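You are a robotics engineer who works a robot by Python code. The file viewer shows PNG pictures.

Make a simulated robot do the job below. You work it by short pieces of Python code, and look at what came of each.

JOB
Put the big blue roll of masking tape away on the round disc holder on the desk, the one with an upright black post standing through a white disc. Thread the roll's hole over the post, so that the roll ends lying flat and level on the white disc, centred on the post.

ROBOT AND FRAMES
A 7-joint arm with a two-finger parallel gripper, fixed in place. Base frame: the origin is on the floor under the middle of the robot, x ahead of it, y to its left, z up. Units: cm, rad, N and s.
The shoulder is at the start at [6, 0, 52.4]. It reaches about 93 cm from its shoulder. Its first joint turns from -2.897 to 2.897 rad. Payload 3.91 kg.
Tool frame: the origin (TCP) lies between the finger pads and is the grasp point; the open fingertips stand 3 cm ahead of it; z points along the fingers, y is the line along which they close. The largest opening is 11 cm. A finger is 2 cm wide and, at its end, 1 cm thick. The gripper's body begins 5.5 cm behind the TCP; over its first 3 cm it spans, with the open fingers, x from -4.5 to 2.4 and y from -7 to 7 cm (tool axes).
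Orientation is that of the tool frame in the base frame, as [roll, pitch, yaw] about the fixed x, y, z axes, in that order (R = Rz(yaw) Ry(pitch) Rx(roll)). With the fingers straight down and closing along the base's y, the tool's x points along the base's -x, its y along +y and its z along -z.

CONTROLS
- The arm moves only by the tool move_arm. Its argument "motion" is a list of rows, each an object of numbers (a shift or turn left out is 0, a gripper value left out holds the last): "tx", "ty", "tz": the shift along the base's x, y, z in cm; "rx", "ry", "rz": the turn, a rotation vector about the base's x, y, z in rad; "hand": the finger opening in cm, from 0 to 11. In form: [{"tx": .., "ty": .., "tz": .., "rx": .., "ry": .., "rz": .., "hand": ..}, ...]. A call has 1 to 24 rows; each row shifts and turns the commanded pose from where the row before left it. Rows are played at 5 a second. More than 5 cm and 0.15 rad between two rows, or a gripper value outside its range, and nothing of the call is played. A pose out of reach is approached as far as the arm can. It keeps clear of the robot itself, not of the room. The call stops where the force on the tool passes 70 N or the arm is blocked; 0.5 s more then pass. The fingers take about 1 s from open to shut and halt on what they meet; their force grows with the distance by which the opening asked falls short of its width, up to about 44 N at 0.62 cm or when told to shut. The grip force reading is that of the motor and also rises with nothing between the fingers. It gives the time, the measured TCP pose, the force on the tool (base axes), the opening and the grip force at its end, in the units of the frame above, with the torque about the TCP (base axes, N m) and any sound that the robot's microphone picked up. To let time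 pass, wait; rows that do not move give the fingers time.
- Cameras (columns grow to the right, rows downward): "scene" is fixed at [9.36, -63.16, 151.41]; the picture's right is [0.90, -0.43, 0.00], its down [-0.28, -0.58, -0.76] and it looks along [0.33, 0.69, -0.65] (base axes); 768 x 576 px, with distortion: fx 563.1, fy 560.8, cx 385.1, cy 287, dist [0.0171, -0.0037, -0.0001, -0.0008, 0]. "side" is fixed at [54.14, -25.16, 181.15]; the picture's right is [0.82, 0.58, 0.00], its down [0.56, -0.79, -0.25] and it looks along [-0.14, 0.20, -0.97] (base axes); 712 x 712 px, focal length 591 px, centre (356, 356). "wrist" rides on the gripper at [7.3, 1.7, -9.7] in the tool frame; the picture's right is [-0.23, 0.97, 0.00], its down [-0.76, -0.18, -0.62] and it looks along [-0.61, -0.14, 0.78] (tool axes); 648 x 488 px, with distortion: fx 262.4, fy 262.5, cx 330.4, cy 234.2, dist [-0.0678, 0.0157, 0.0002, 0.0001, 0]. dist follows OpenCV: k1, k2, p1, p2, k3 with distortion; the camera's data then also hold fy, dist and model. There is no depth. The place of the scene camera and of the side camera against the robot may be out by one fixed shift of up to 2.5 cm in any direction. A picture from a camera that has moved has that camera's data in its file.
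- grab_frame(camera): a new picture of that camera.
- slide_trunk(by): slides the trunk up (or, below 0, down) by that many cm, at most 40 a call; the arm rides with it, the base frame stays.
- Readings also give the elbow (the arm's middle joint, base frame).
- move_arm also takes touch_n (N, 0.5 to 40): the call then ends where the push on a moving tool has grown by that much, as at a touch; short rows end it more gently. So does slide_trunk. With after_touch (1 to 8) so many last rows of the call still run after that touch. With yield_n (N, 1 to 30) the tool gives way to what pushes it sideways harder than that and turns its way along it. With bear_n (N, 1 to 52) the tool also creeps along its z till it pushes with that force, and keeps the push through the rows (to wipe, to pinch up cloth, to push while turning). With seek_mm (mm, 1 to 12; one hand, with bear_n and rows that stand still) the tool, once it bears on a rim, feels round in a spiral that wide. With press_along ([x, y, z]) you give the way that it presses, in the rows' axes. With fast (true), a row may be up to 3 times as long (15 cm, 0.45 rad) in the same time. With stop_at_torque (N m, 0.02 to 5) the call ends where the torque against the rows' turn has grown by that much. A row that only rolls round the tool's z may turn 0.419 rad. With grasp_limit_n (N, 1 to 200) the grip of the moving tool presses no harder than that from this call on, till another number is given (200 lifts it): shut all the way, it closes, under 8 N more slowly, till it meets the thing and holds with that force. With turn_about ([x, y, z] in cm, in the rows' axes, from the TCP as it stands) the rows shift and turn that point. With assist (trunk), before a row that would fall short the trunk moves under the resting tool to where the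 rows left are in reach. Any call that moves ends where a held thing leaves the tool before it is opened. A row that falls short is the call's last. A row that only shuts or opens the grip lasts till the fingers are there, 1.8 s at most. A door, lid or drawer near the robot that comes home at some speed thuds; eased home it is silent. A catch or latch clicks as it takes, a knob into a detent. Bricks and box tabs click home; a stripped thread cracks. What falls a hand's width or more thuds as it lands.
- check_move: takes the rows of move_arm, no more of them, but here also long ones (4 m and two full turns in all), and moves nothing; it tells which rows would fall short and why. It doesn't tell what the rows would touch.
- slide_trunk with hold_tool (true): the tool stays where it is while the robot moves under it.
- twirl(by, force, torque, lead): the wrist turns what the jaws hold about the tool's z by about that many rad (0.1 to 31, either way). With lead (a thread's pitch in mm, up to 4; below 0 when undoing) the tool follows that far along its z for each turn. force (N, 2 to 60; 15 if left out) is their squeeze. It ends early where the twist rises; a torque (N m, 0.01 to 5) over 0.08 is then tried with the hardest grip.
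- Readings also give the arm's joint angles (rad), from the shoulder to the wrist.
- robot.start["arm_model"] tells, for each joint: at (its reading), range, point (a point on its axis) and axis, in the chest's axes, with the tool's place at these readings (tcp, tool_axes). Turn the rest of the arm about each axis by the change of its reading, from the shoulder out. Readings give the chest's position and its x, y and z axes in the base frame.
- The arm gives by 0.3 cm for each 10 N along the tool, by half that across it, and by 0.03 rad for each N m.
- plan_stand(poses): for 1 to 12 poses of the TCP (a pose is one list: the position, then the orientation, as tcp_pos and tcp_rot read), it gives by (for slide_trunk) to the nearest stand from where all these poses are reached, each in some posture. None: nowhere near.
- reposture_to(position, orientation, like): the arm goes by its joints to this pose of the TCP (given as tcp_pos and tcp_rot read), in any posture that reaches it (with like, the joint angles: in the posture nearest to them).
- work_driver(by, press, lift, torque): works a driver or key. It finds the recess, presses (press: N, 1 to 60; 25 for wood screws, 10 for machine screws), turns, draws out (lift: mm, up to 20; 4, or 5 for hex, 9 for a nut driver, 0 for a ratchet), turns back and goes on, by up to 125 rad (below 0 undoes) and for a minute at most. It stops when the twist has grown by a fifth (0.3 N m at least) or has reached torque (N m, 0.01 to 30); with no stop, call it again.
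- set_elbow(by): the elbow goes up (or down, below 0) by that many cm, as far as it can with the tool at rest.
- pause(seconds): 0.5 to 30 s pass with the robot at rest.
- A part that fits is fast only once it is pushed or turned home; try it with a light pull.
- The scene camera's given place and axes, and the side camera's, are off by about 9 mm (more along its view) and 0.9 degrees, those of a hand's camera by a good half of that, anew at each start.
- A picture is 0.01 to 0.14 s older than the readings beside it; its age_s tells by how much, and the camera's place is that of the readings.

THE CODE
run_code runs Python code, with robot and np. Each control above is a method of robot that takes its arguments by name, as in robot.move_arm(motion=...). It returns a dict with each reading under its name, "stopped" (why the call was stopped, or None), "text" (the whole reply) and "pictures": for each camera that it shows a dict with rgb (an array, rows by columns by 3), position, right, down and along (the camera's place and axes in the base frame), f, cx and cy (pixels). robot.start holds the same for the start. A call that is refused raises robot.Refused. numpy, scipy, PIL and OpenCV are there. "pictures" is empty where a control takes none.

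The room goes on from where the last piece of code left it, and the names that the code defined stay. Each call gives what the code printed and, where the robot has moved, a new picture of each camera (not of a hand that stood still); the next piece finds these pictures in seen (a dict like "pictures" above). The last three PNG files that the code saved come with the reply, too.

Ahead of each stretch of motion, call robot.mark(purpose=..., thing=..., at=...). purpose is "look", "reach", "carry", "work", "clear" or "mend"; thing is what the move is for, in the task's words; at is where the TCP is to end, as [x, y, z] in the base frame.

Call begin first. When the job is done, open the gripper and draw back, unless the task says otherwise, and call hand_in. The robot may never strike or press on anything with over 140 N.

Request:
begin()

```text
The code runs in /workdir/runs/start0.
t: 0.0
tcp_pos: [32.96, -6.35, 83.14]
tcp_rot: [-3.14, 0.001, -3.141]
ft_force: [0.7, -0.9, -0.6]
wrist_torque: [0.02, -0.02, 0.0]
finger_gap: 11.0
grasp_force: 0.0
joint angles: [0.211, -0.211, -0.017, 1.484, -0.003, 1.869, -0.23]
elbow: [1.99, 0.63, 89.63]
trunk travel left (down, up): [-7.9, 11.1]
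chest position: [0.04, 0.11, 52.32]
chest axes: [[1.0, 0.0, -0.0004], [0.0, 1.0, -0.0009], [0.0004, 0.0009, 1.0]]
at 0 s; pictures: scene, wrist, side
```

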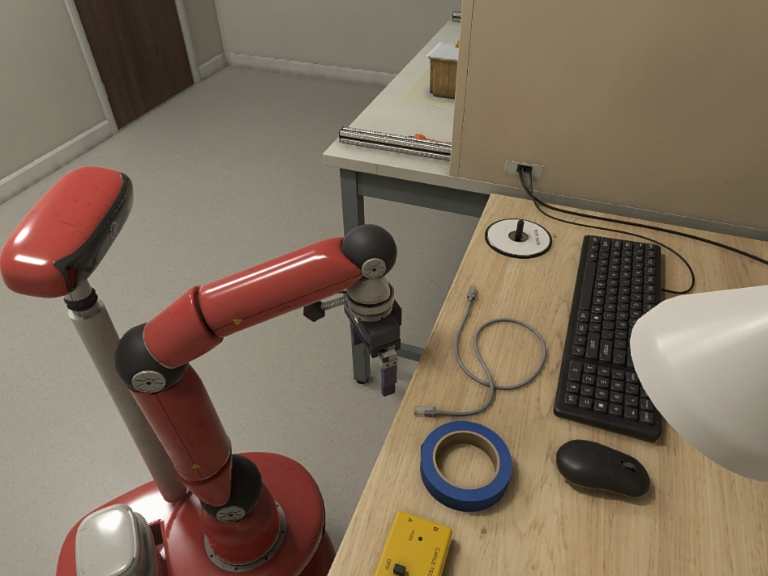

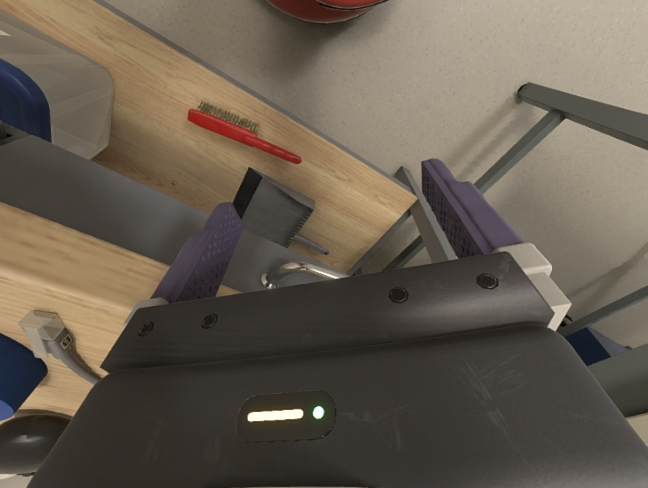

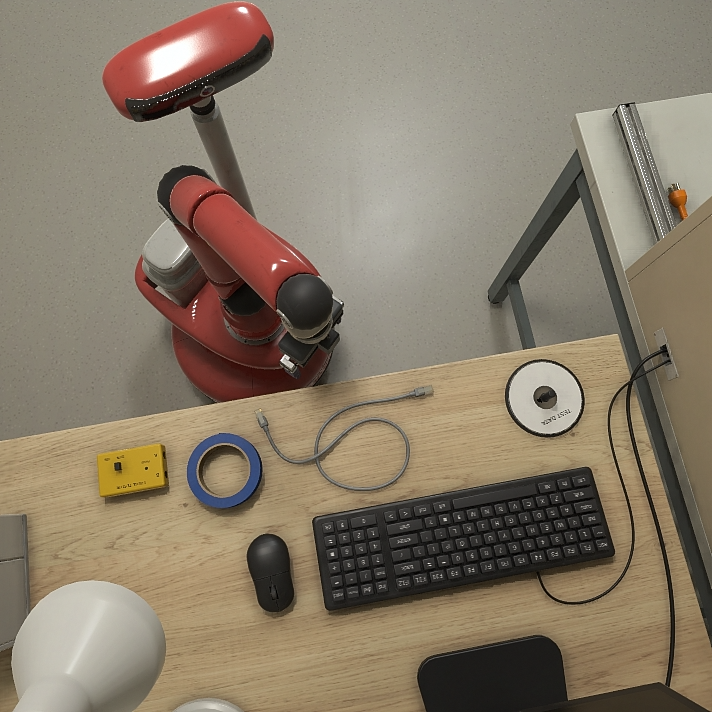

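```python
from PIL import Image
import cv2
P=robot.start['pictures']
print(robot.start.keys())
for k,v in P.items():
    print(k,{a:b for a,b in v.items() if a!='rgb'})
print(robot.start['arm_model'])
def crop(p,box,s,name):
    im=Image.fromarray(p['rgb']).crop(box).resize(((box[2]-box[0])*s,(box[3]-box[1])*s),Image.BICUBIC); im.save(name)
a=[]
def sheet(items,name):
    ims=[Image.fromarray(p['rgb']).crop(b).resize(((b[2]-b[0])*s,(b[3]-b[1])*s),Image.BICUBIC) for p,b,s in items]
    W=sum(i.width for i in ims);H=max(i.height for i in ims)
    o=Image.new('RGB',(W,H));x=0
    for i in ims:o.paste(i,(x,0));x+=i.width
    o.save(name)
sheet([(P['scene'],(410,410,530,530),6),(P['side'],(165,410,285,530),6)],'roll.png')
sheet([(P['scene'],(470,190,570,290),7),(P['side'],(495,348,595,448),7)],'holder.png')
```

```text
dict_keys(['stopped', 'text', 't', 'tcp_pos', 'tcp_rot', 'ft_force', 'wrist_torque', 'finger_gap', 'grasp_force', 'joint angles', 'elbow', 'trunk travel left (down, up)', 'chest position', 'chest axes', 'pictures', 'arm_model'])
scene {'position': array([  9.36, -63.16, 151.41]), 'right': array([ 0.9044, -0.4268,  0.    ]), 'down': array([-0.2756, -0.584 , -0.7635]), 'along': array([ 0.3259,  0.6905, -0.6458]), 'f': 563.1, 'cx': 385.1, 'cy': 287.0, 'fy': 560.8, 'dist': array([ 0.0171, -0.0037, -0.0001, -0.0008,  0.    ]), 'model': 'radial', 'age_s': 0.09}
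wrist {'position': array([25.73, -4.75, 92.84]), 'right': array([ 2.278e-01,  9.737e-01, -9.000e-04]), 'down': array([ 0.7615, -0.1776,  0.6233]), 'along': array([ 0.6067, -0.1426, -0.7821]), 'f': 262.4, 'cx': 330.4, 'cy': 234.2, 'fy': 262.5, 'dist': array([-0.0678,  0.0157,  0.0002,  0.0001,  0.    ]), 'model': 'radial', 'age_s': 0.087}
side {'position': array([ 54.14, -25.16, 181.15]), 'right': array([0.8178, 0.5756, 0.    ]), 'down': array([ 0.5573, -0.7918, -0.2499]), 'along': array([-0.1438,  0.2043, -0.9683]), 'f': 590.8, 'cx': 356.0, 'cy': 356.0, 'age_s': 0.097}
{'at': [0.21136, -0.21136, -0.01833, 1.48301, -0.00401, 1.86977, -0.23038], 'range': [[-2.86234, 2.86234], [-1.46608, 2.05949], [-2.56563, 2.56563], [0.03491, 2.56563], [-2.86234, 2.86234], [-2.00713, 2.00713], [-3.00197, 3.00197]], 'point': [[5.99, -0.03, -16.73], [5.98, -0.05, 0.02], [3.67, 0.44, 11.01], [1.91, 0.72, 37.43], [11.1, -1.46, 44.32], [32.96, -6.59, 51.25], [32.97, -6.58, 44.25]], 'axis': [[0.0004, 0.0009, -1.0], [0.2097, 0.9778, 0.0009], [-0.2054, 0.0431, 0.9777], [0.2271, 0.9739, 0.0048], [0.9303, -0.2184, 0.2947], [0.2283, 0.9736, 0.0009], [0.0004, 0.0008, -1.0]], 'slides': [False, False, False, False, False, False, False], 'tcp': [32.97, -6.57, 30.75], 'tool_axes': [[-1.0, 0.0, -0.0004], [0.0, 1.0, 0.0008], [0.0004, 0.0008, -1.0]]}
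at 0 s; pictures: roll.png, holder.png
```

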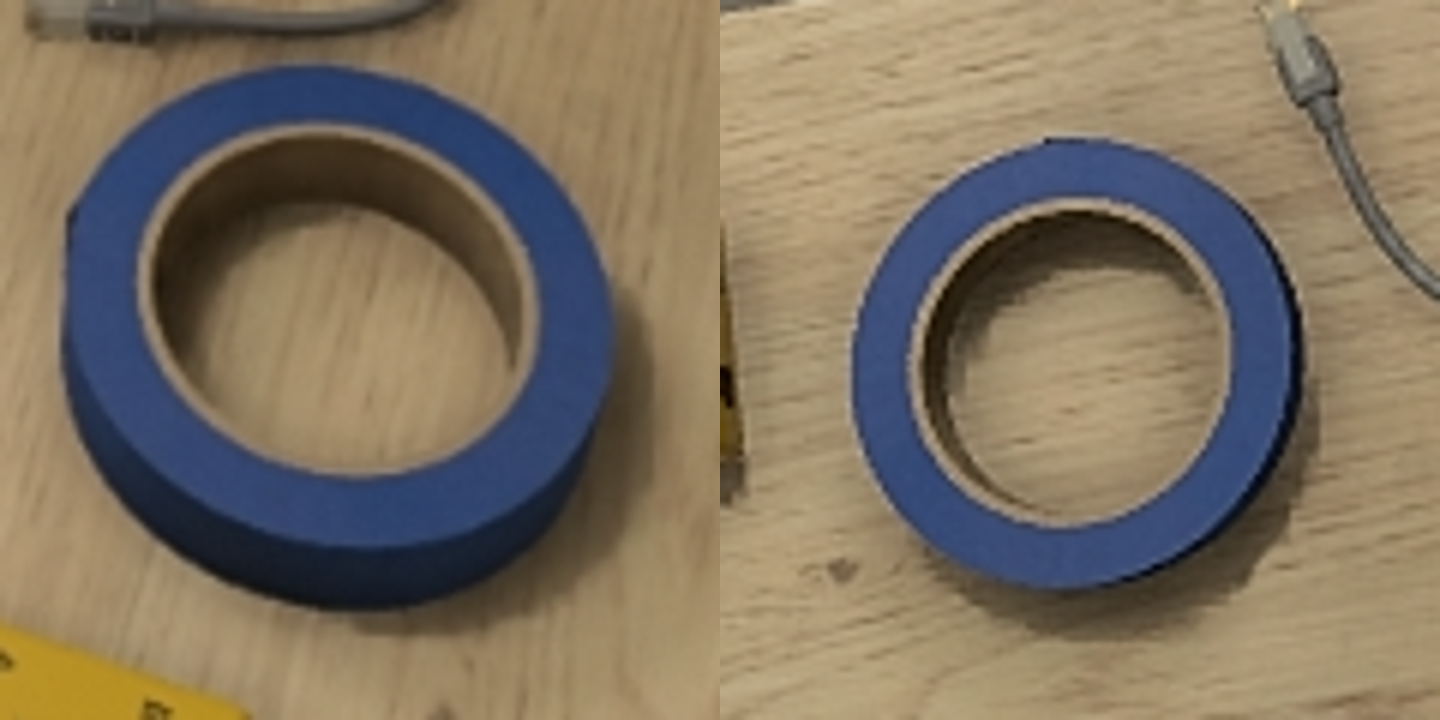

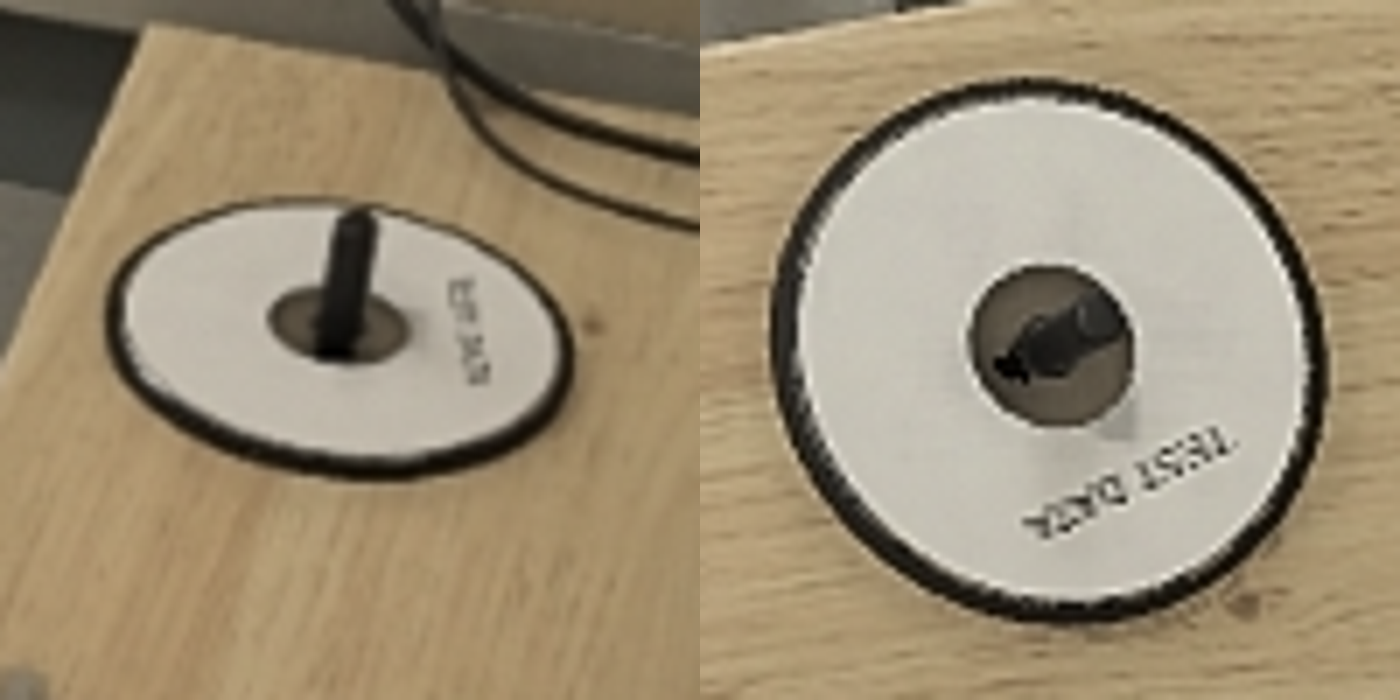

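```python
from scipy.optimize import least_squares
from scipy.spatial.transform import Rotation as Rot
def K(p): return np.array([[p['f'],0,p['cx']],[0,p.get('fy',p['f']),p['cy']],[0,0,1.]])
def D(p): return np.array(p.get('dist',np.zeros(5)),float)
def Rm(p): return np.array([p['right'],p['down'],p['along']],float)
def ray(p,uv):
    uv=np.array(uv,float).reshape(-1,1,2)
    n=cv2.undistortPointsIter(uv,K(p),D(p),None,None,(3,50,1e-9)).reshape(-1,2)
    d=np.c_[n,np.ones(len(n))]@Rm(p)
    return d/np.linalg.norm(d,axis=1)[:,None]
def proj(p,X):
    X=np.array(X,float).reshape(-1,3)
    c=(X-p['position'])@Rm(p).T
    return cv2.projectPoints(c,np.zeros(3),np.zeros(3),K(p),D(p))[0].reshape(-1,2)
def onz(p,uv,z):
    d=ray(p,uv);t=(z-p['position'][2])/d[:,2];return p['position']+d*t[:,None]
def tri(obs):
    A=np.zeros((3,3));b=np.zeros(3)
    for p,uv in obs:
        d=ray(p,uv)[0];M=np.eye(3)-np.outer(d,d);A+=M;b+=M@p['position']
    X=np.linalg.solve(A,b)
    return X.round(2),[np.round(proj(p,X)[0]-uv,1) for p,uv in obs]
sc,sd,wr=P['scene'],P['side'],P['wrist']
def c(x0,y0,s,x,y): return (x0+x/s-.5,y0+y/s-.5)
pts={'roll top':(c(410,410,6,339,300),c(165,410,6,1071-720,363)),
'disc':(c(470,190,7,339,325),c(495,348,7,1053-700,346)),
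'post top':(c(470,190,7,357,213),c(495,348,7,1104-700,314)),
'desk corner':((491,194),(617,334)),
'plug1':((472,292),(426,391)),
'plug2':((420,411),(260.5,414)),
'yellow switch':((399.5,569),(117.5,466)),
'yellow led':((420,538.5),(146.5,468)),
'knot':(c(470,190,7,594,324),c(495,348,7,1245-700,603)),
'tab':(c(410,410,6,70,213),c(165,410,6,1047-720,141)),
}
for k,(a,b) in pts.items(): print(k,tri([(sc,a),(sd,b)]))
T=np.array(robot.start['tcp_pos'])
for p in (sc,sd,wr):
    print(proj(p,[T,T+[0,5.5,-3],T+[0,-5.5,-3]]))
sheet([(P['scene'],(300,280,430,410),6),(P['side'],(250,270,380,400),6)],'hand.png')
```

```text
roll top (array([ 34.71, -32.19,  91.04]), [array([-1.2, -0.5]), array([0.1, 1.1])])
disc (array([68.8 ,  5.21, 90.46]), [array([-2.1, -0.7]), array([0.5, 2.7])])
post top (array([68.76,  5.24, 94.03]), [array([-2.1, -0.7]), array([0.5, 2.7])])
desk corner (array([73.13, 20.84, 90.04]), [array([-2.1, -0.8]), array([0.6, 2.9])])
plug1 (array([53.02, -4.35, 89.67]), [array([-1.4, -0.5]), array([0.3, 1.6])])
plug2 (array([ 33.77, -22.17,  89.21]), [array([-1.1, -0.5]), array([0.2, 1.1])])
yellow switch (array([ 21.57, -40.66,  91.74]), [array([-0.5, -0.3]), array([0. , 0.4])])
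yellow led (array([ 25.11, -38.5 ,  91.13]), [array([-0.6, -0.3]), array([0. , 0.5])])
knot (array([75.28,  2.72, 90.14]), [array([-2.6, -0.8]), array([0.6, 3.3])])
tab (array([ 30.75, -28.14,  91.12]), [array([-0.7, -0.3]), array([0.1, 0.7])])
[[367.124656   363.7016421 ]
 [354.5228502  353.81064287]
 [381.5720525  399.9619759 ]]
[[318.30892913 343.20405054]
 [337.4186549  323.56315932]
 [300.89880138 372.54174858]]
[[332.50334718 228.6880839 ]
 [433.02762628 175.82442351]
 [241.20454846 214.69008474]]
at 0 s; pictures: hand.png
```

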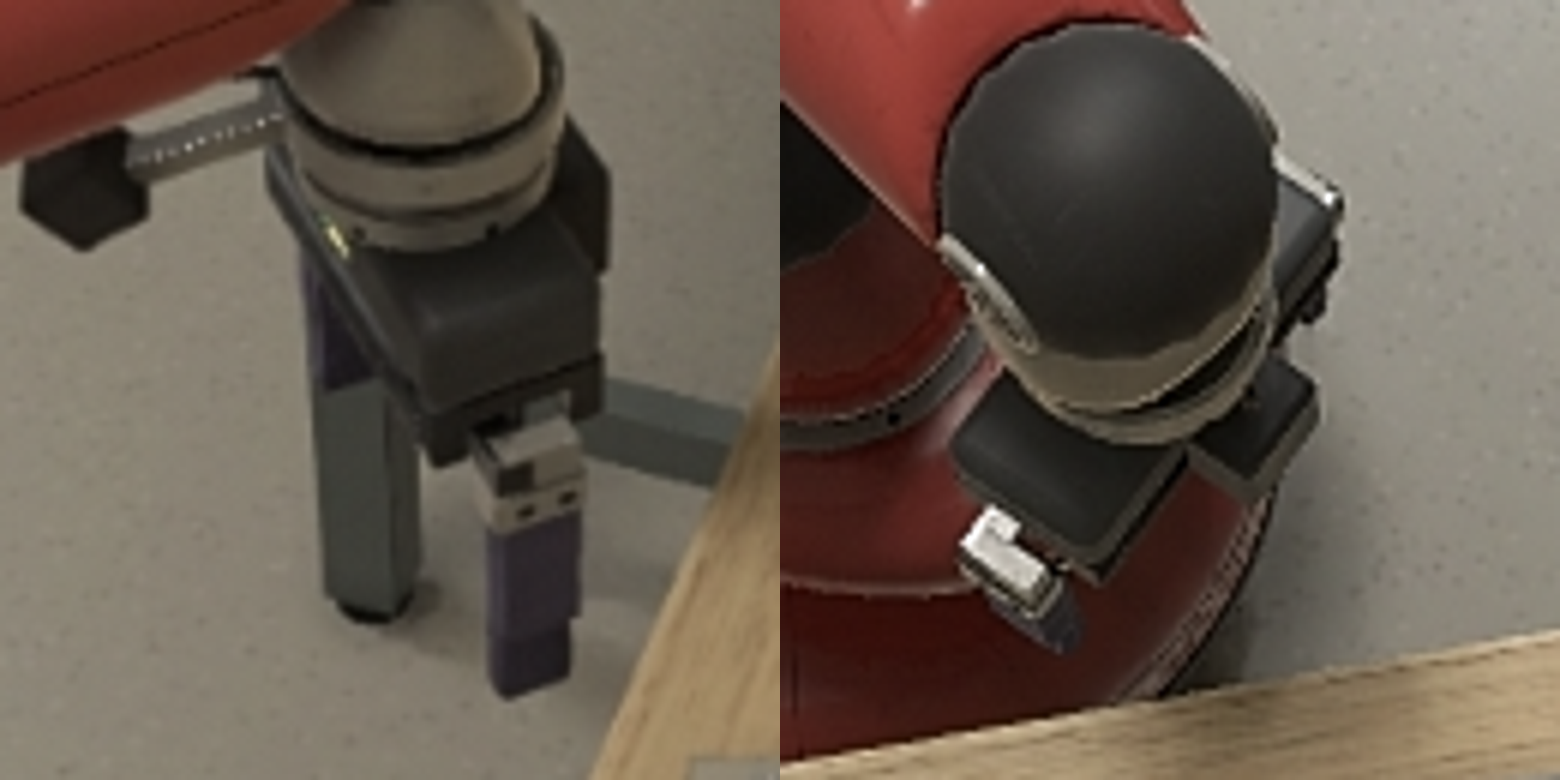

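```python
def toolR(az,th):
    # fingers lean outward along azimuth az by th from straight down; closing axis level
    h=np.array([np.cos(az),np.sin(az),0]);y=np.array([-np.sin(az),np.cos(az),0])
    z=h*np.sin(th)-np.array([0,0,1])*np.cos(th)
    return np.c_[np.cross(y,z),y,z]
def pose(p,R): return [float(v) for v in p]+[float(v) for v in Rot.from_matrix(R).as_euler('xyz')]
Hc=np.array([68.8,5.2,90.3]);Rc=np.array([34.7,-32.2,88.8])
for th in (0,25,35,40,45,50):
  for az in (5,20):
    R=toolR(np.radians(az),np.radians(th))
    ps=[pose(Hc+4.5*R[:,1]+[0,0,h],R) for h in (3.2,9)]
    try:
        r=robot.plan_stand(poses=ps);print(th,az,r['text'])
    except Exception as e: print(th,az,e)
print('edge side',onz(sd,[(0,440),(300,389),(617,334)],89.2))
print('edge scene',onz(sc,[(328,575),(410,385),(491,194)],89.2))
print('wall',tri([(sc,(524,170)),(sd,(665,353))]),tri([(sc,(451,176)),(sd,(626,271))]))
for z in (115,120,125,130,135):
    X=onz(sd,[(88,650),(165,650),(92,581)],z);print(z,X.round(1).tolist(),proj(sc,X).round().tolist())
sheet([(wr,(0,100,648,488),2)],'w.png')
```

```text
0 5 by: None
0 20 by: None
25 5 by: None
25 20 by: None
35 5 by: None
35 20 by: None
40 5 by: None
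40 20 by: None
45 5 by: None
45 20 by: None
50 5 by: None
50 20 by: 10.0
edge side [[  3.08751047 -48.52867971  89.2       ]
 [ 36.33637116 -15.28278742  89.2       ]
 [ 73.00281815  21.63695995  89.2       ]]
edge scene [[ 14.99589641 -37.05046399  89.2       ]
 [ 34.73032985 -17.68095966  89.2       ]
 [ 74.23834549  21.54237384  89.2       ]]
wall (array([79.69, 19.86, 94.69]), [array([-3., -1.]), array([0.9, 4.3])]) (array([69.17, 30.97, 90.27]), [array([-2.7, -1.1]), array([0.8, 3.9])])
115 [[39.8, -52.5, 115.0], [46.2, -47.9, 115.0], [35.7, -47.2, 115.0]] [[703.0, 469.0], [715.0, 394.0], [608.0, 434.0]]
120 [[40.9, -50.4, 120.0], [46.8, -46.2, 120.0], [37.1, -45.5, 120.0]] [[716.0, 399.0], [726.0, 335.0], [624.0, 369.0]]
125 [[41.9, -48.3, 125.0], [47.4, -44.5, 125.0], [38.5, -43.9, 125.0]] [[730.0, 324.0], [738.0, 271.0], [641.0, 299.0]]
130 [[43.0, -46.3, 130.0], [48.0, -42.8, 130.0], [39.9, -42.2, 130.0]] [[746.0, 244.0], [752.0, 200.0], [660.0, 224.0]]
135 [[44.1, -44.2, 135.0], [48.6, -41.0, 135.0], [41.3, -40.5, 135.0]] [[763.0, 156.0], [767.0, 123.0], [681.0, 141.0]]
at 0 s; pictures: scene, wrist, side, w.png
```

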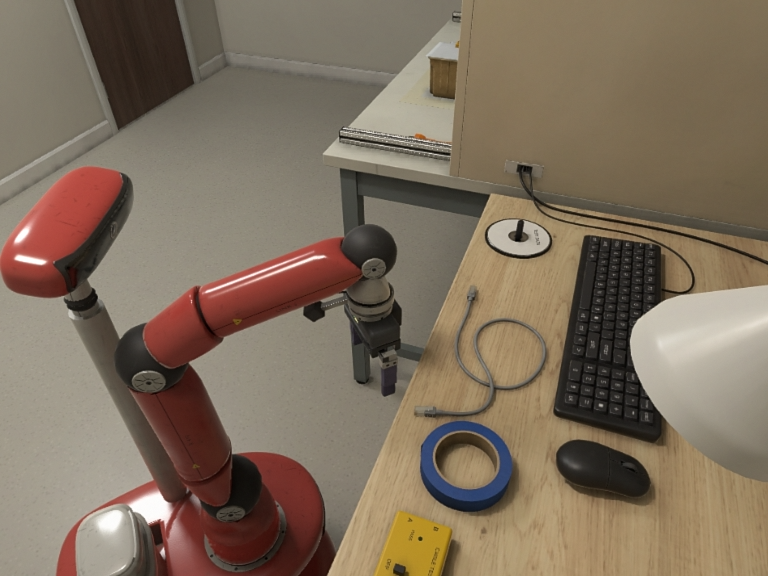

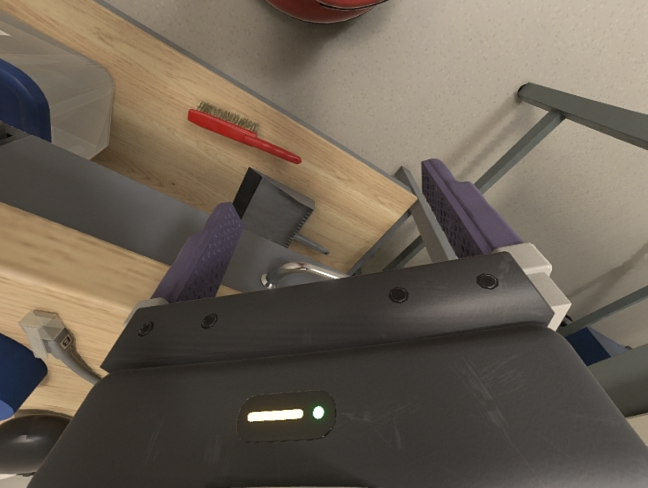

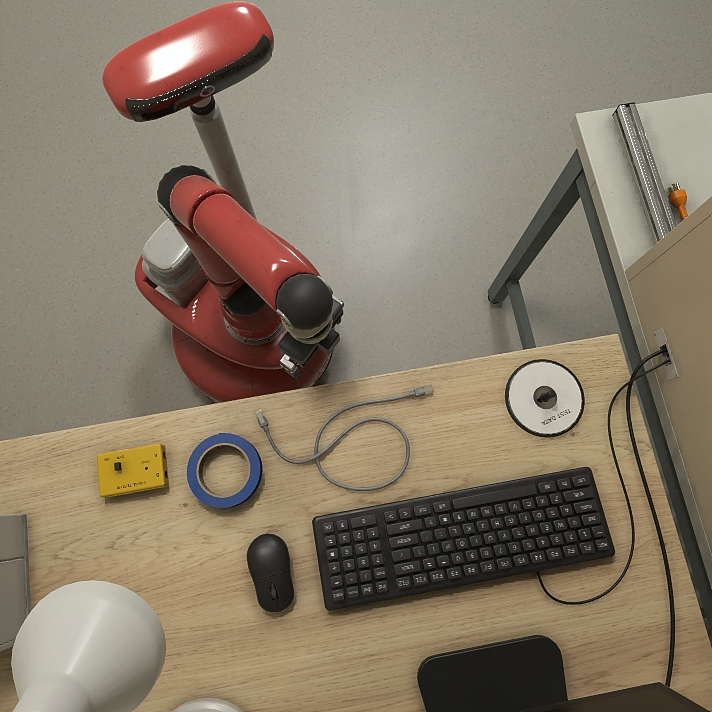

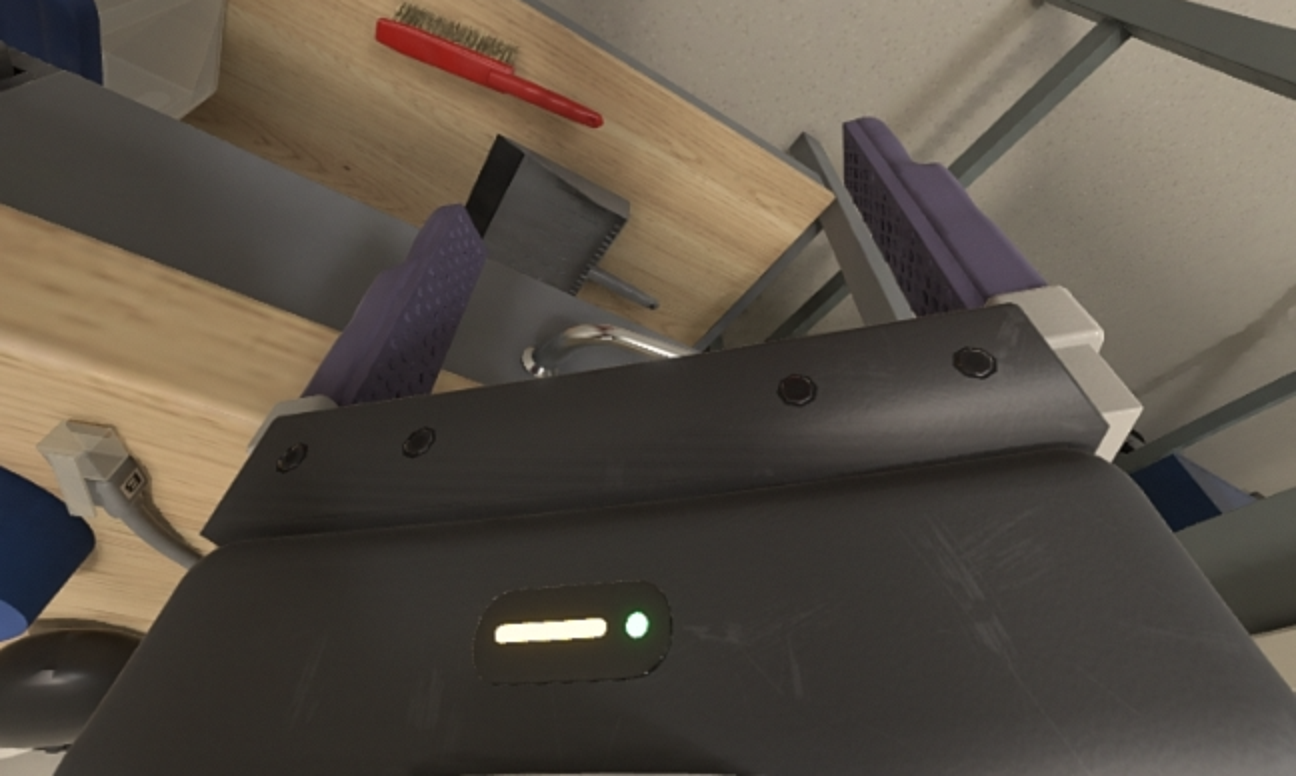

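```python
sheet([(sc,(330,215,410,295),8),(sd,(265,262,345,342),8)],'a.png')
sheet([(sc,(105,310,205,410),7),(sd,(145,150,245,250),7)],'b.png')
R0=Rot.from_euler('xyz',robot.start['tcp_rot']).as_matrix()
for nm,X in (('wrist',T-20.5*R0[:,2]),('elbow',robot.start['elbow'])):
    print(nm,proj(sc,X),proj(sd,X))
for q in ([1,5.5,3],[-1,5.5,3],[1,6.5,3],[1,-5.5,3],[-1,-5.5,3],[1,-6.5,3],[-1,-6.5,3]):
    X=T+R0@q;print(q,proj(wr,X).round(1),proj(sc,X).round(1),proj(sd,X).round(1))
sheet([(wr,(200,185,270,255),7),(wr,(400,145,470,215),7),(wr,(0,295,70,365),7)],'c.png')
print(tri([(wr,(40,325)),(sd,(260.5,414))]),tri([(wr,(40,325)),(sc,(420,411))]))
```

```text
wrist [[363.84765913 263.76607015]] [[309.19832118 302.90522686]]
elbow [[150.08182424 369.46575009]] [[193.98362776 200.92192146]]
[1, 5.5, 3] [[432.9 158.3]] [[349.1 355.7]] [[332.9 320.5]]
[-1, 5.5, 3] [[432.8 191.9]] [[359.9 352. ]] [[342.  326.7]]
[1, 6.5, 3] [[452.7 154.3]] [[346.9 351.8]] [[336.1 316.2]]
[1, -5.5, 3] [[233.6 200.7]] [[375.9 402.1]] [[296.3 369.4]]
[-1, -5.5, 3] [[248.1 228. ]] [[387.3 397.8]] [[305.5 375.8]]
[1, -6.5, 3] [[217.9 204.2]] [[378.5 406.7]] [[292.9 373.9]]
[-1, -6.5, 3] [[233.3 231. ]] [[390.1 402.3]] [[302.1 380.3]]
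(array([ 33.19, -21.83,  86.05]), [array([-6.8, -1.5]), array([1.6, 0.3])]) (array([ 33.97, -21.05,  86.61]), [array([ 9.4, 15.6]), array([-4.3,  4.7])])
at 0 s; pictures: a.png, b.png, c.png
```

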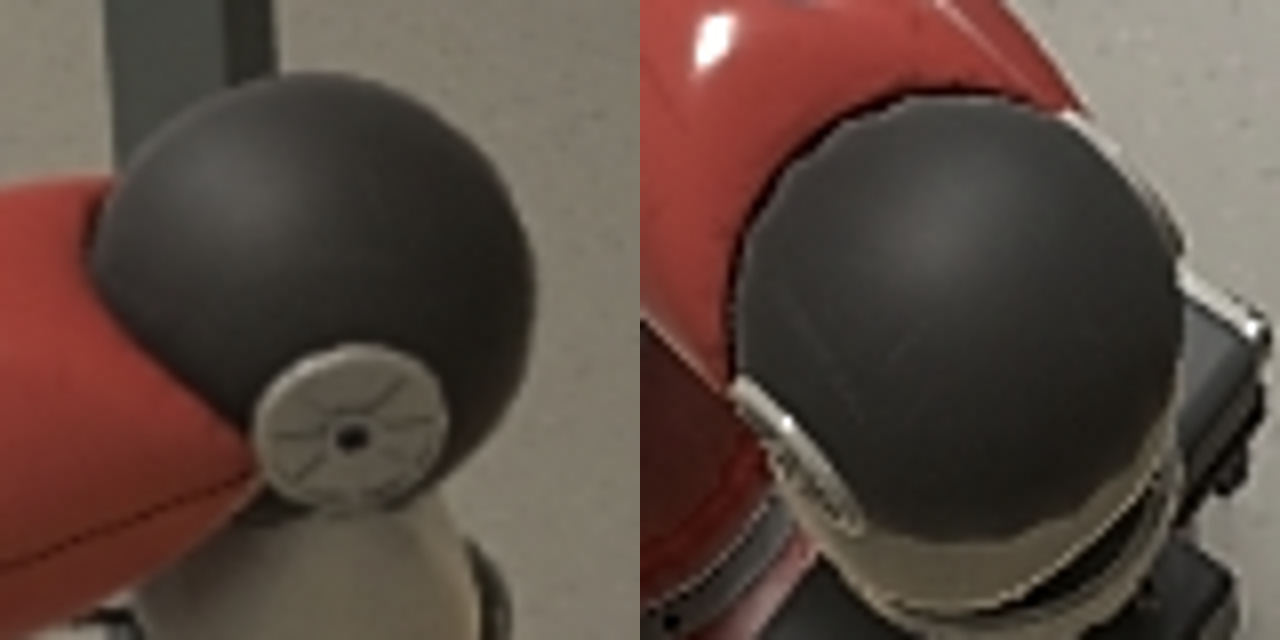

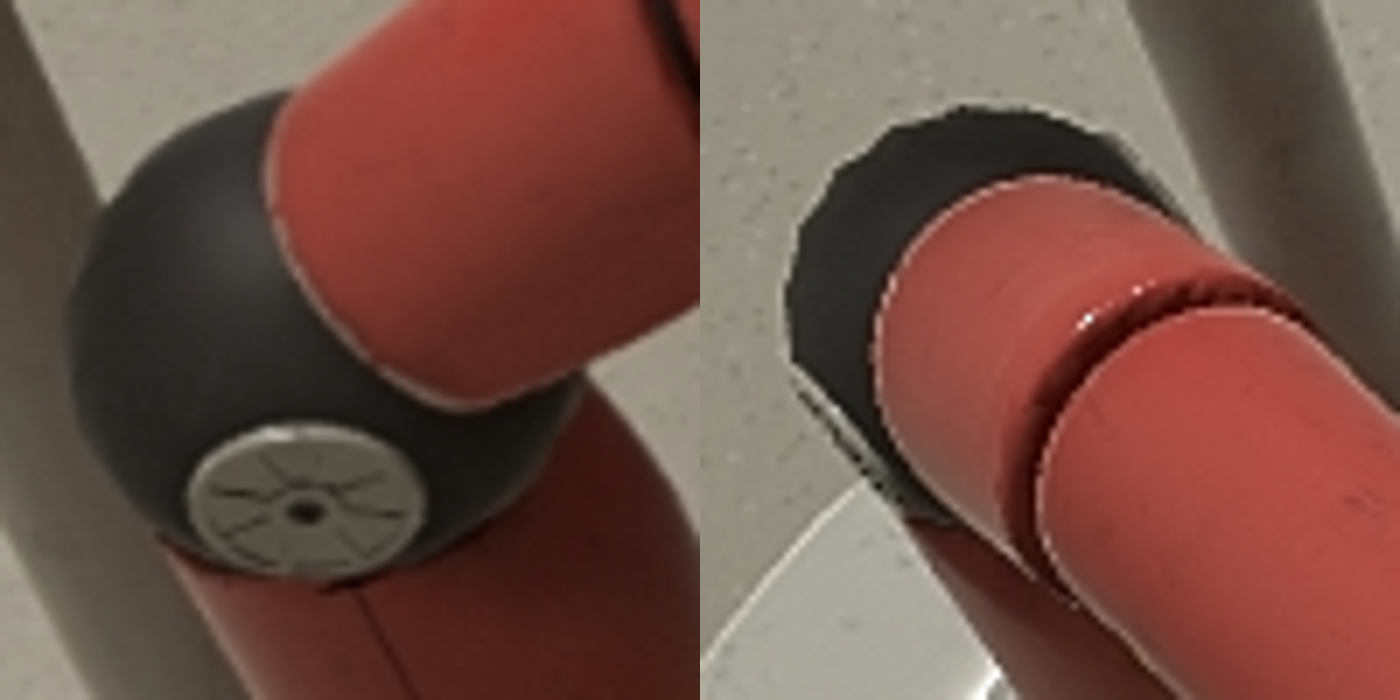

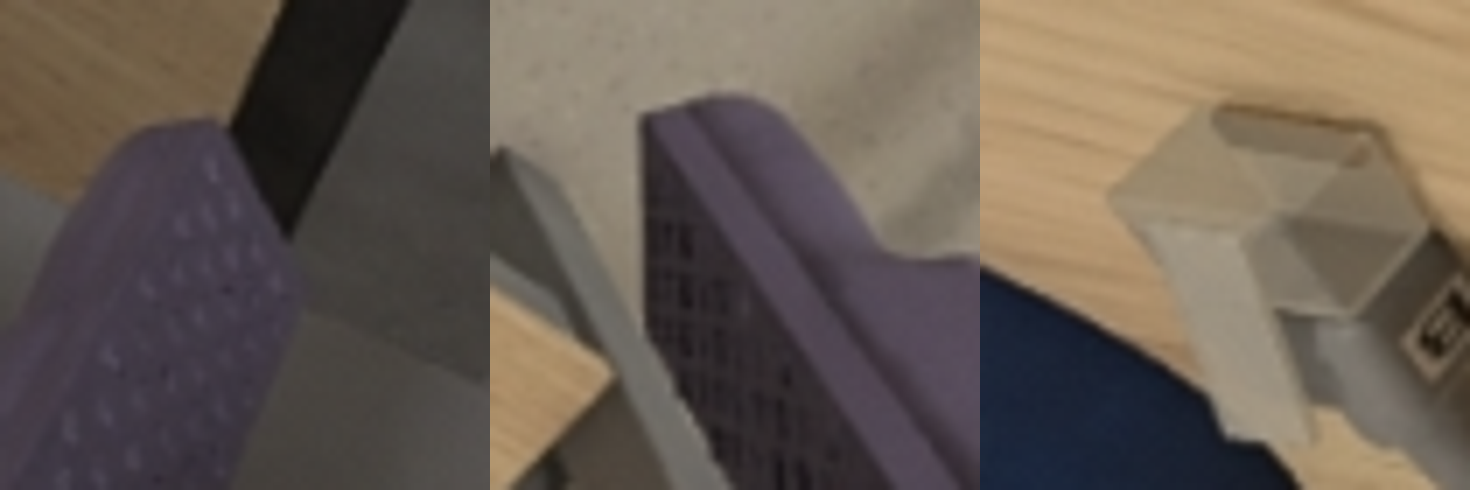

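```python
def adj(p,d,r):
    q=dict(p);q['position']=p['position']+d
    M=Rot.from_rotvec(r).as_matrix()
    for k in ('right','down','along'): q[k]=M@p[k]
    return q
def adjw(p,Rt,d,r): return adj(p,Rt@d,Rt@r)
known=[(T-20.5*R0[:,2],c(330,215,8,311,299),c(265,262,8,960-640,320),0.8),
       (np.array(robot.start['elbow']),c(105,310,7,335,340),c(145,150,7,993-700,316),1.5),
       (T+R0@[0,-6.35,2.9],c(300,280,6,533,688),c(250,270,6,1052-780,645),1.5)]
wk=[(T+R0@[0.95,5.5,3],c(400,145,7,642-490,116)),(T+R0@[0.95,-5.5,3],c(200,185,7,217,116)),(T+R0@[-0.95,-5.5,3],c(200,185,7,308,283))]
names=list(pts)
X0=np.array([tri([(sc,pts[k][0]),(sd,pts[k][1])])[0] for k in names])
def cams(x):
    return adj(sc,x[0:3]+x[18:21],x[3:6]),adj(sd,x[6:9]+x[18:21],x[9:12]),adjw(wr,R0,x[12:15],x[15:18])
def res(x):
    a,b,w=cams(x);X=x[21:].reshape(-1,3);r=[]
    r+=[x[0:3]/.7,x[3:6]/.011,x[6:9]/.7,x[9:12]/.011,x[12:15]/.35,x[15:18]/.006,x[18:21]/1.3]
    for Y,u,v,s in known: r+=[(proj(a,Y)[0]-u)/s,(proj(b,Y)[0]-v)/s]
    for Y,u in wk: r+=[(proj(w,Y)[0]-u)/1.5]
    for k,Y in zip(names,X): r+=[(proj(a,Y)[0]-pts[k][0])/.7,(proj(b,Y)[0]-pts[k][1])/.7]
    g=dict(zip(names,X))
    r+=[(proj(w,g['plug2'])[0]-(41,326))/6]
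    r+=[[(g['plug2'][2]-.5-g['knot'][2])/.3,(g['plug1'][2]-g['plug2'][2])/.3,(g['desk corner'][2]-g['knot'][2])/.2,(g['roll top'][2]-2.4-g['knot'][2])/.2]]
    return np.concatenate(r)
s=least_squares(res,np.r_[np.zeros(21),X0.ravel()])
print(s.cost,s.x[:21].round(3));xs=s.x
cov=np.linalg.inv(s.jac.T@s.jac);sg=np.sqrt(np.diag(cov))
for k,Y,e in zip(names,s.x[21:].reshape(-1,3),sg[21:].reshape(-1,3)): print(k,Y.round(2),e.round(2))
print(s.fun[21:39].round(1))
A,B,W=cams(s.x);g=dict(zip(names,s.x[21:].reshape(-1,3)))
z=g['roll top'][2]
print('OD',np.linalg.norm(np.diff(onz(B,[c(165,410,6,852-720,370),c(165,410,6,1290-720,355)],z),axis=0)),'ID',np.linalg.norm(np.diff(onz(B,[c(165,410,6,922-720,368),c(165,410,6,1221-720,357)],z),axis=0)))
print('disc',np.linalg.norm(np.diff(onz(B,[c(495,348,7,798-700,335),c(495,348,7,1308-700,357)],g['disc'][2]),axis=0)))
```

```text
9.180934488576519 [ 0.398 -0.037 -0.237 -0.008  0.01   0.009 -0.388  0.217 -0.137 -0.004
 -0.006 -0.004  0.147  0.429 -0.43  -0.    -0.    -0.003  0.033  0.62
 -1.29 ]
roll top [ 34.58 -31.67  88.43] [0.16 0.18 0.23]
disc [69.24  6.68 86.7 ] [0.33 0.32 0.34]
post top [69.19  6.71 90.37] [0.32 0.31 0.32]
desk corner [73.75 22.85 85.96] [0.41 0.43 0.3 ]
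plug1 [53.09 -3.28 86.33] [0.21 0.21 0.25]
plug2 [ 33.6  -21.52  86.38] [0.13 0.15 0.19]
yellow switch [ 21.36 -40.23  89.22] [0.2 0.2 0.3]
yellow led [ 24.92 -38.05  88.58] [0.18 0.2  0.29]
knot [75.98  4.3  86.06] [0.37 0.31 0.25]
tab [ 30.57 -27.56  88.41] [0.14 0.17 0.26]
[ 0.  -0.4  0.1 -0.2 -0.3  0.4  0.6  1.6  0.3 -0.  -0.6 -1.1  0.4 -0.5
 -0.3 -0.2  0.1  0.8]
OD 11.066326666780167 ID 7.554055432307172
disc 11.616533517368032
at 0 s; pictures: none, as the robot has not moved
```

```python
Hc=np.array([69.25,6.7,86.7]);Rc=np.array([34.6,-31.7,86.0])
for th in (30,35,38,40,42,45,48):
  out=[]
  for az in (5,15,25,35):
    t=np.radians(th);R=toolR(np.radians(az),t);h0=.35+3*np.cos(t)+np.sin(t)
    ps=[pose(Hc+4.5*R[:,1]+[0,0,h],R) for h in (h0,h0+5.7)]
    wp=np.array(ps[1][:3])-20.5*R[:,2]
    r=robot.plan_stand(poses=ps);out.append((az,r['text'],round(np.linalg.norm(wp-[6,0,63.4]),1)))
  print(th,out)
```

```text
30 [(5, 'by: None', np.float64(73.5)), (15, 'by: None', np.float64(72.9)), (25, 'by: None', np.float64(72.6)), (35, 'by: None', np.float64(72.6))]
35 [(5, 'by: None', np.float64(71.7)), (15, 'by: None', np.float64(71.1)), (25, 'by: None', np.float64(70.9)), (35, 'by: None', np.float64(71.0))]
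38 [(5, 'by: None', np.float64(70.6)), (15, 'by: None', np.float64(70.0)), (25, 'by: None', np.float64(69.8)), (35, 'by: None', np.float64(70.0))]
40 [(5, 'by: None', np.float64(69.8)), (15, 'by: None', np.float64(69.3)), (25, 'by: None', np.float64(69.1)), (35, 'by: None', np.float64(69.3))]
42 [(5, 'by: None', np.float64(69.1)), (15, 'by: None', np.float64(68.5)), (25, 'by: None', np.float64(68.4)), (35, 'by: None', np.float64(68.6))]
45 [(5, 'by: 10.0', np.float64(68.0)), (15, 'by: 10.0', np.float64(67.4)), (25, 'by: 10.0', np.float64(67.3)), (35, 'by: 10.0', np.float64(67.6))]
48 [(5, 'by: 10.0', np.float64(66.9)), (15, 'by: 10.0', np.float64(66.3)), (25, 'by: 10.0', np.float64(66.2)), (35, 'by: 10.0', np.float64(66.5))]
at 0 s; pictures: scene, wrist, side
```

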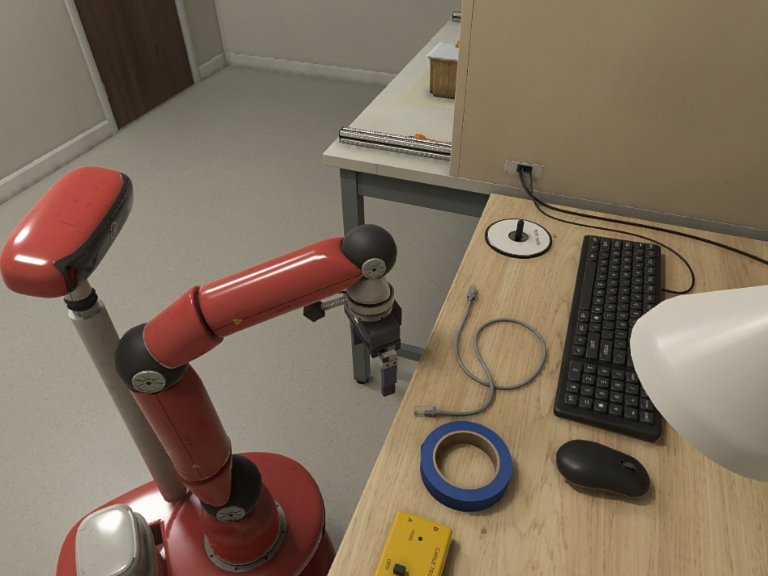

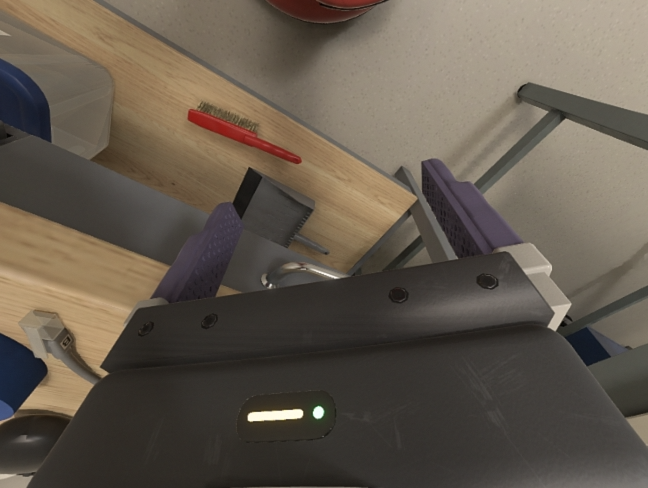

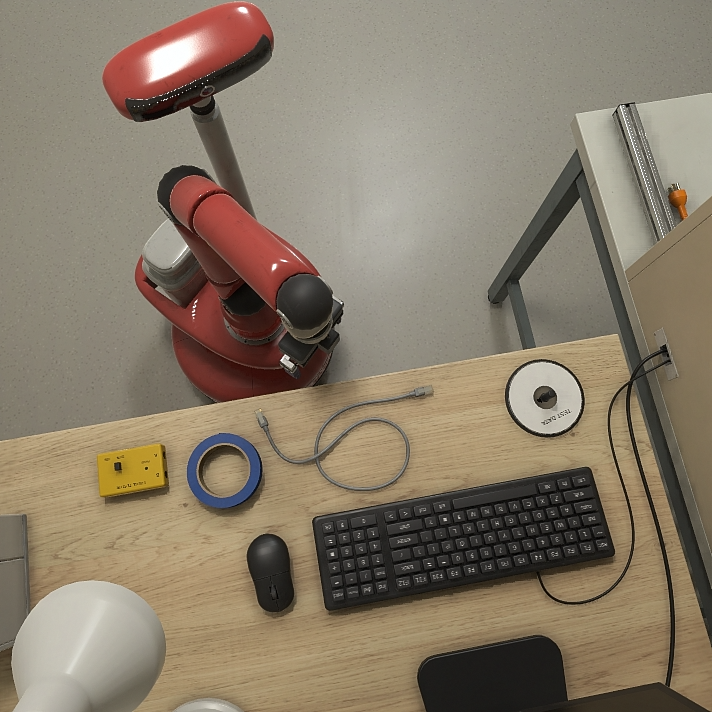

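```python
from scipy.interpolate import PchipInterpolator
def cur(r): return np.array(r['tcp_pos'],float),Rot.from_euler('xyz',r['tcp_rot']).as_matrix()
def rows(p0,Ra,way,Rb,n,h0=None,h1=None,rs=(0,1),ease=True):
    W_=np.array([p0]+list(way),float);d=np.r_[0,np.cumsum(np.linalg.norm(np.diff(W_,axis=0),axis=1))];d/=d[-1]
    f=PchipInterpolator(d,W_);u=np.linspace(0,1,n+1)
    s_=(.25*u+.75*(3*u**2-2*u**3)) if ease else u
    Q=f(s_);q=np.clip((s_-rs[0])/(rs[1]-rs[0]),0,1)
    rv=Rot.from_matrix(Rb@Ra.T).as_rotvec();out=[]
    for i in range(n):
        t=Q[i+1]-Q[i];w=rv*(q[i+1]-q[i])
        o=dict(zip(('tx','ty','tz','rx','ry','rz'),map(float,np.r_[t,w])))
        if h1 is not None:o['hand']=float(h0+(h1-h0)*min(1,(i+1)/max(1,n-2)))
        out.append(o)
    return out
TH=np.radians(45);AZ=np.radians(-36)
Rg=toolR(AZ,TH);hv=np.array([np.cos(AZ),np.sin(AZ),0])
G=Rc+4.45*Rg[:,1]-1.09*hv+[0,0,3.2]
pre=G-2*hv+[0,0,5]
print(G,pre)
robot.mark(purpose='reach',thing='big blue roll of masking tape',at=[float(v) for v in G])
r=robot.slide_trunk(by=10.5);print(r['text'])
p,R=cur(r)
m=rows(p,R,[pre],Rg,13,11,3.9)
ck=robot.check_move(motion=m);print(ck['text'])
r_tr=r
views=[(r,{k:robot.grab_frame(camera=k)['pictures'][k] for k in ('scene','side','wrist')})]
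if not r['stopped'] and p[2]>92.5:
    r=robot.move_arm(motion=m);print(r['text'])
```

```text
[ 36.33381585 -27.45918845  89.2       ] [ 34.71578186 -26.28361795  94.2       ]
t: 1.8
tcp_pos: [32.93, -6.51, 93.51]
tcp_rot: [-3.14, 0.001, -3.141]
ft_force: [0.0, 0.4, 0.4]
wrist_torque: [-0.04, -0.01, 0.01]
finger_gap: 11.0
grasp_force: 0.0
joint angles: [0.208, -0.213, -0.021, 1.485, -0.005, 1.869, -0.23]
elbow: [2.06, 0.7, 100.51]
trunk travel left (down, up): [-18.4, 0.6]
chest position: [0.06, 0.07, 62.92]
chest axes: [[1.0, 0.0, -0.0004], [0.0, 1.0, -0.0009], [0.0004, 0.0009, 1.0]]
every row is in reach
t: 4.8
tcp_pos: [34.69, -26.22, 94.22]
tcp_rot: [3.141, 0.782, 2.511]
ft_force: [0.1, -0.1, -0.1]
wrist_torque: [-0.02, -0.03, -0.01]
finger_gap: 3.92
grasp_force: 0.1
joint angles: [0.417, -0.354, -0.246, 1.751, -0.058, 0.955, -0.04]
elbow: [-3.02, 2.74, 99.36]
joints allow a turn about the tool's z of: [3.84, -3.84]
trunk travel left (down, up): [-18.4, 0.6]
chest position: [0.03, 0.04, 62.92]
chest axes: [[1.0, 0.0, 0.0001], [0.0, 1.0, -0.0005], [-0.0001, 0.0005, 1.0]]
at 5 s; pictures: scene, wrist, side
```

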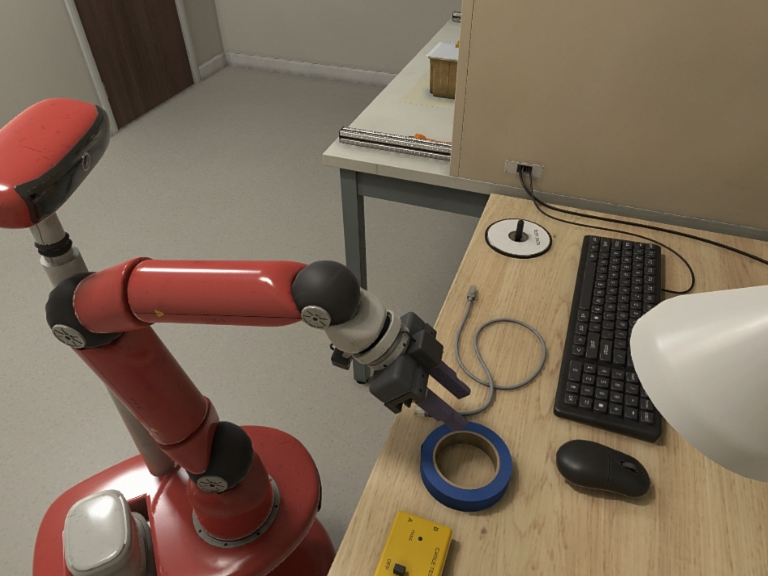

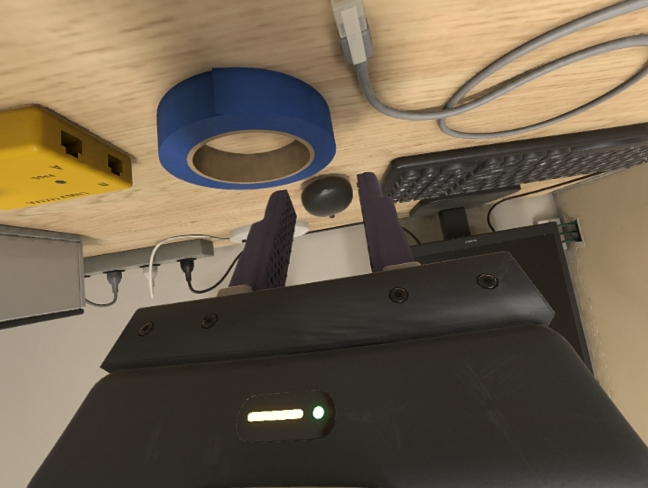

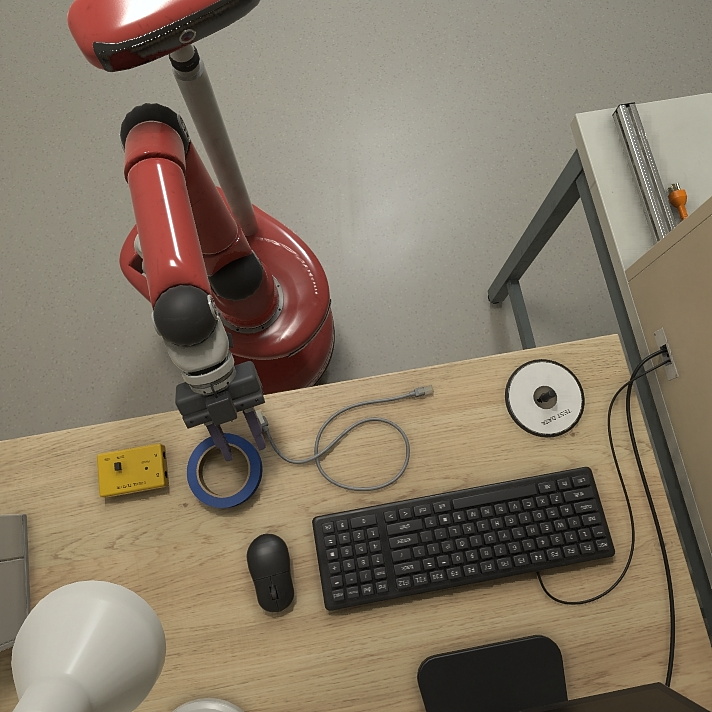

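```python
from PIL import ImageDraw
r1=r;S1=dict(seen);p1,R1=cur(r1)
def wc(pic,Rt,x=None):
    x=xs if x is None else x
    return adjw(pic,Rt,x[12:15],x[15:18])
def circ(C,rad,n=72,N=(0,0,1)):
    N=np.array(N,float);N/=np.linalg.norm(N);a=np.cross([0,1,0],N);a/=np.linalg.norm(a);b=np.cross(N,a)
    t=np.linspace(0,2*np.pi,n,endpoint=False);return np.array(C)+rad*(np.outer(np.cos(t),a)+np.outer(np.sin(t),b))
def over(rgb,cam,box,s,sets):
    im=Image.fromarray(rgb).crop(box).resize(((box[2]-box[0])*s,(box[3]-box[1])*s),Image.BICUBIC);d=ImageDraw.Draw(im)
    for X,col in sets:
        for u,v in proj(cam,X):
            x,y=(u+.5-box[0])*s,(v+.5-box[1])*s;d.ellipse([x-1.5,y-1.5,x+1.5,y+1.5],fill=col)
    return im
def cat(ims,name):
    o=Image.new('RGB',(sum(i.width for i in ims),max(i.height for i in ims)));x=0
    for i in ims:o.paste(i,(x,0));x+=i.width
    o.save(name)
def tips(p,R,gap): return np.array([p+R@[a,b*(gap/2+e),3] for a in(-1,1) for b in(-1,1) for e in (0,1)])
sets=[(circ(Rc+[0,0,2.4],5.5),'red'),(circ(Rc+[0,0,2.4],3.8),'red'),(circ(Rc,5.5),'lime'),(tips(p1,R1,3.92),'yellow')]
over(S1['wrist']['rgb'],wc(S1['wrist'],R1),(140,40,420,240),5,sets).save('a.png')
cat([over(S1['scene']['rgb'],A,(400,370,530,520),6,sets),over(S1['side']['rgb'],B,(170,400,290,520),6,sets)],'b.png')
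sheet([(S1['scene'],(285,250,365,330),8),(S1['side'],(145,275,225,355),8)],'c.png')
print(proj(A,p1-20.5*R1[:,2]),proj(B,p1-20.5*R1[:,2]))
```

```text
[[325.66479298 294.44159983]] [[184.13585615 315.20975433]]
at 5 s; pictures: a.png, b.png, c.png
```

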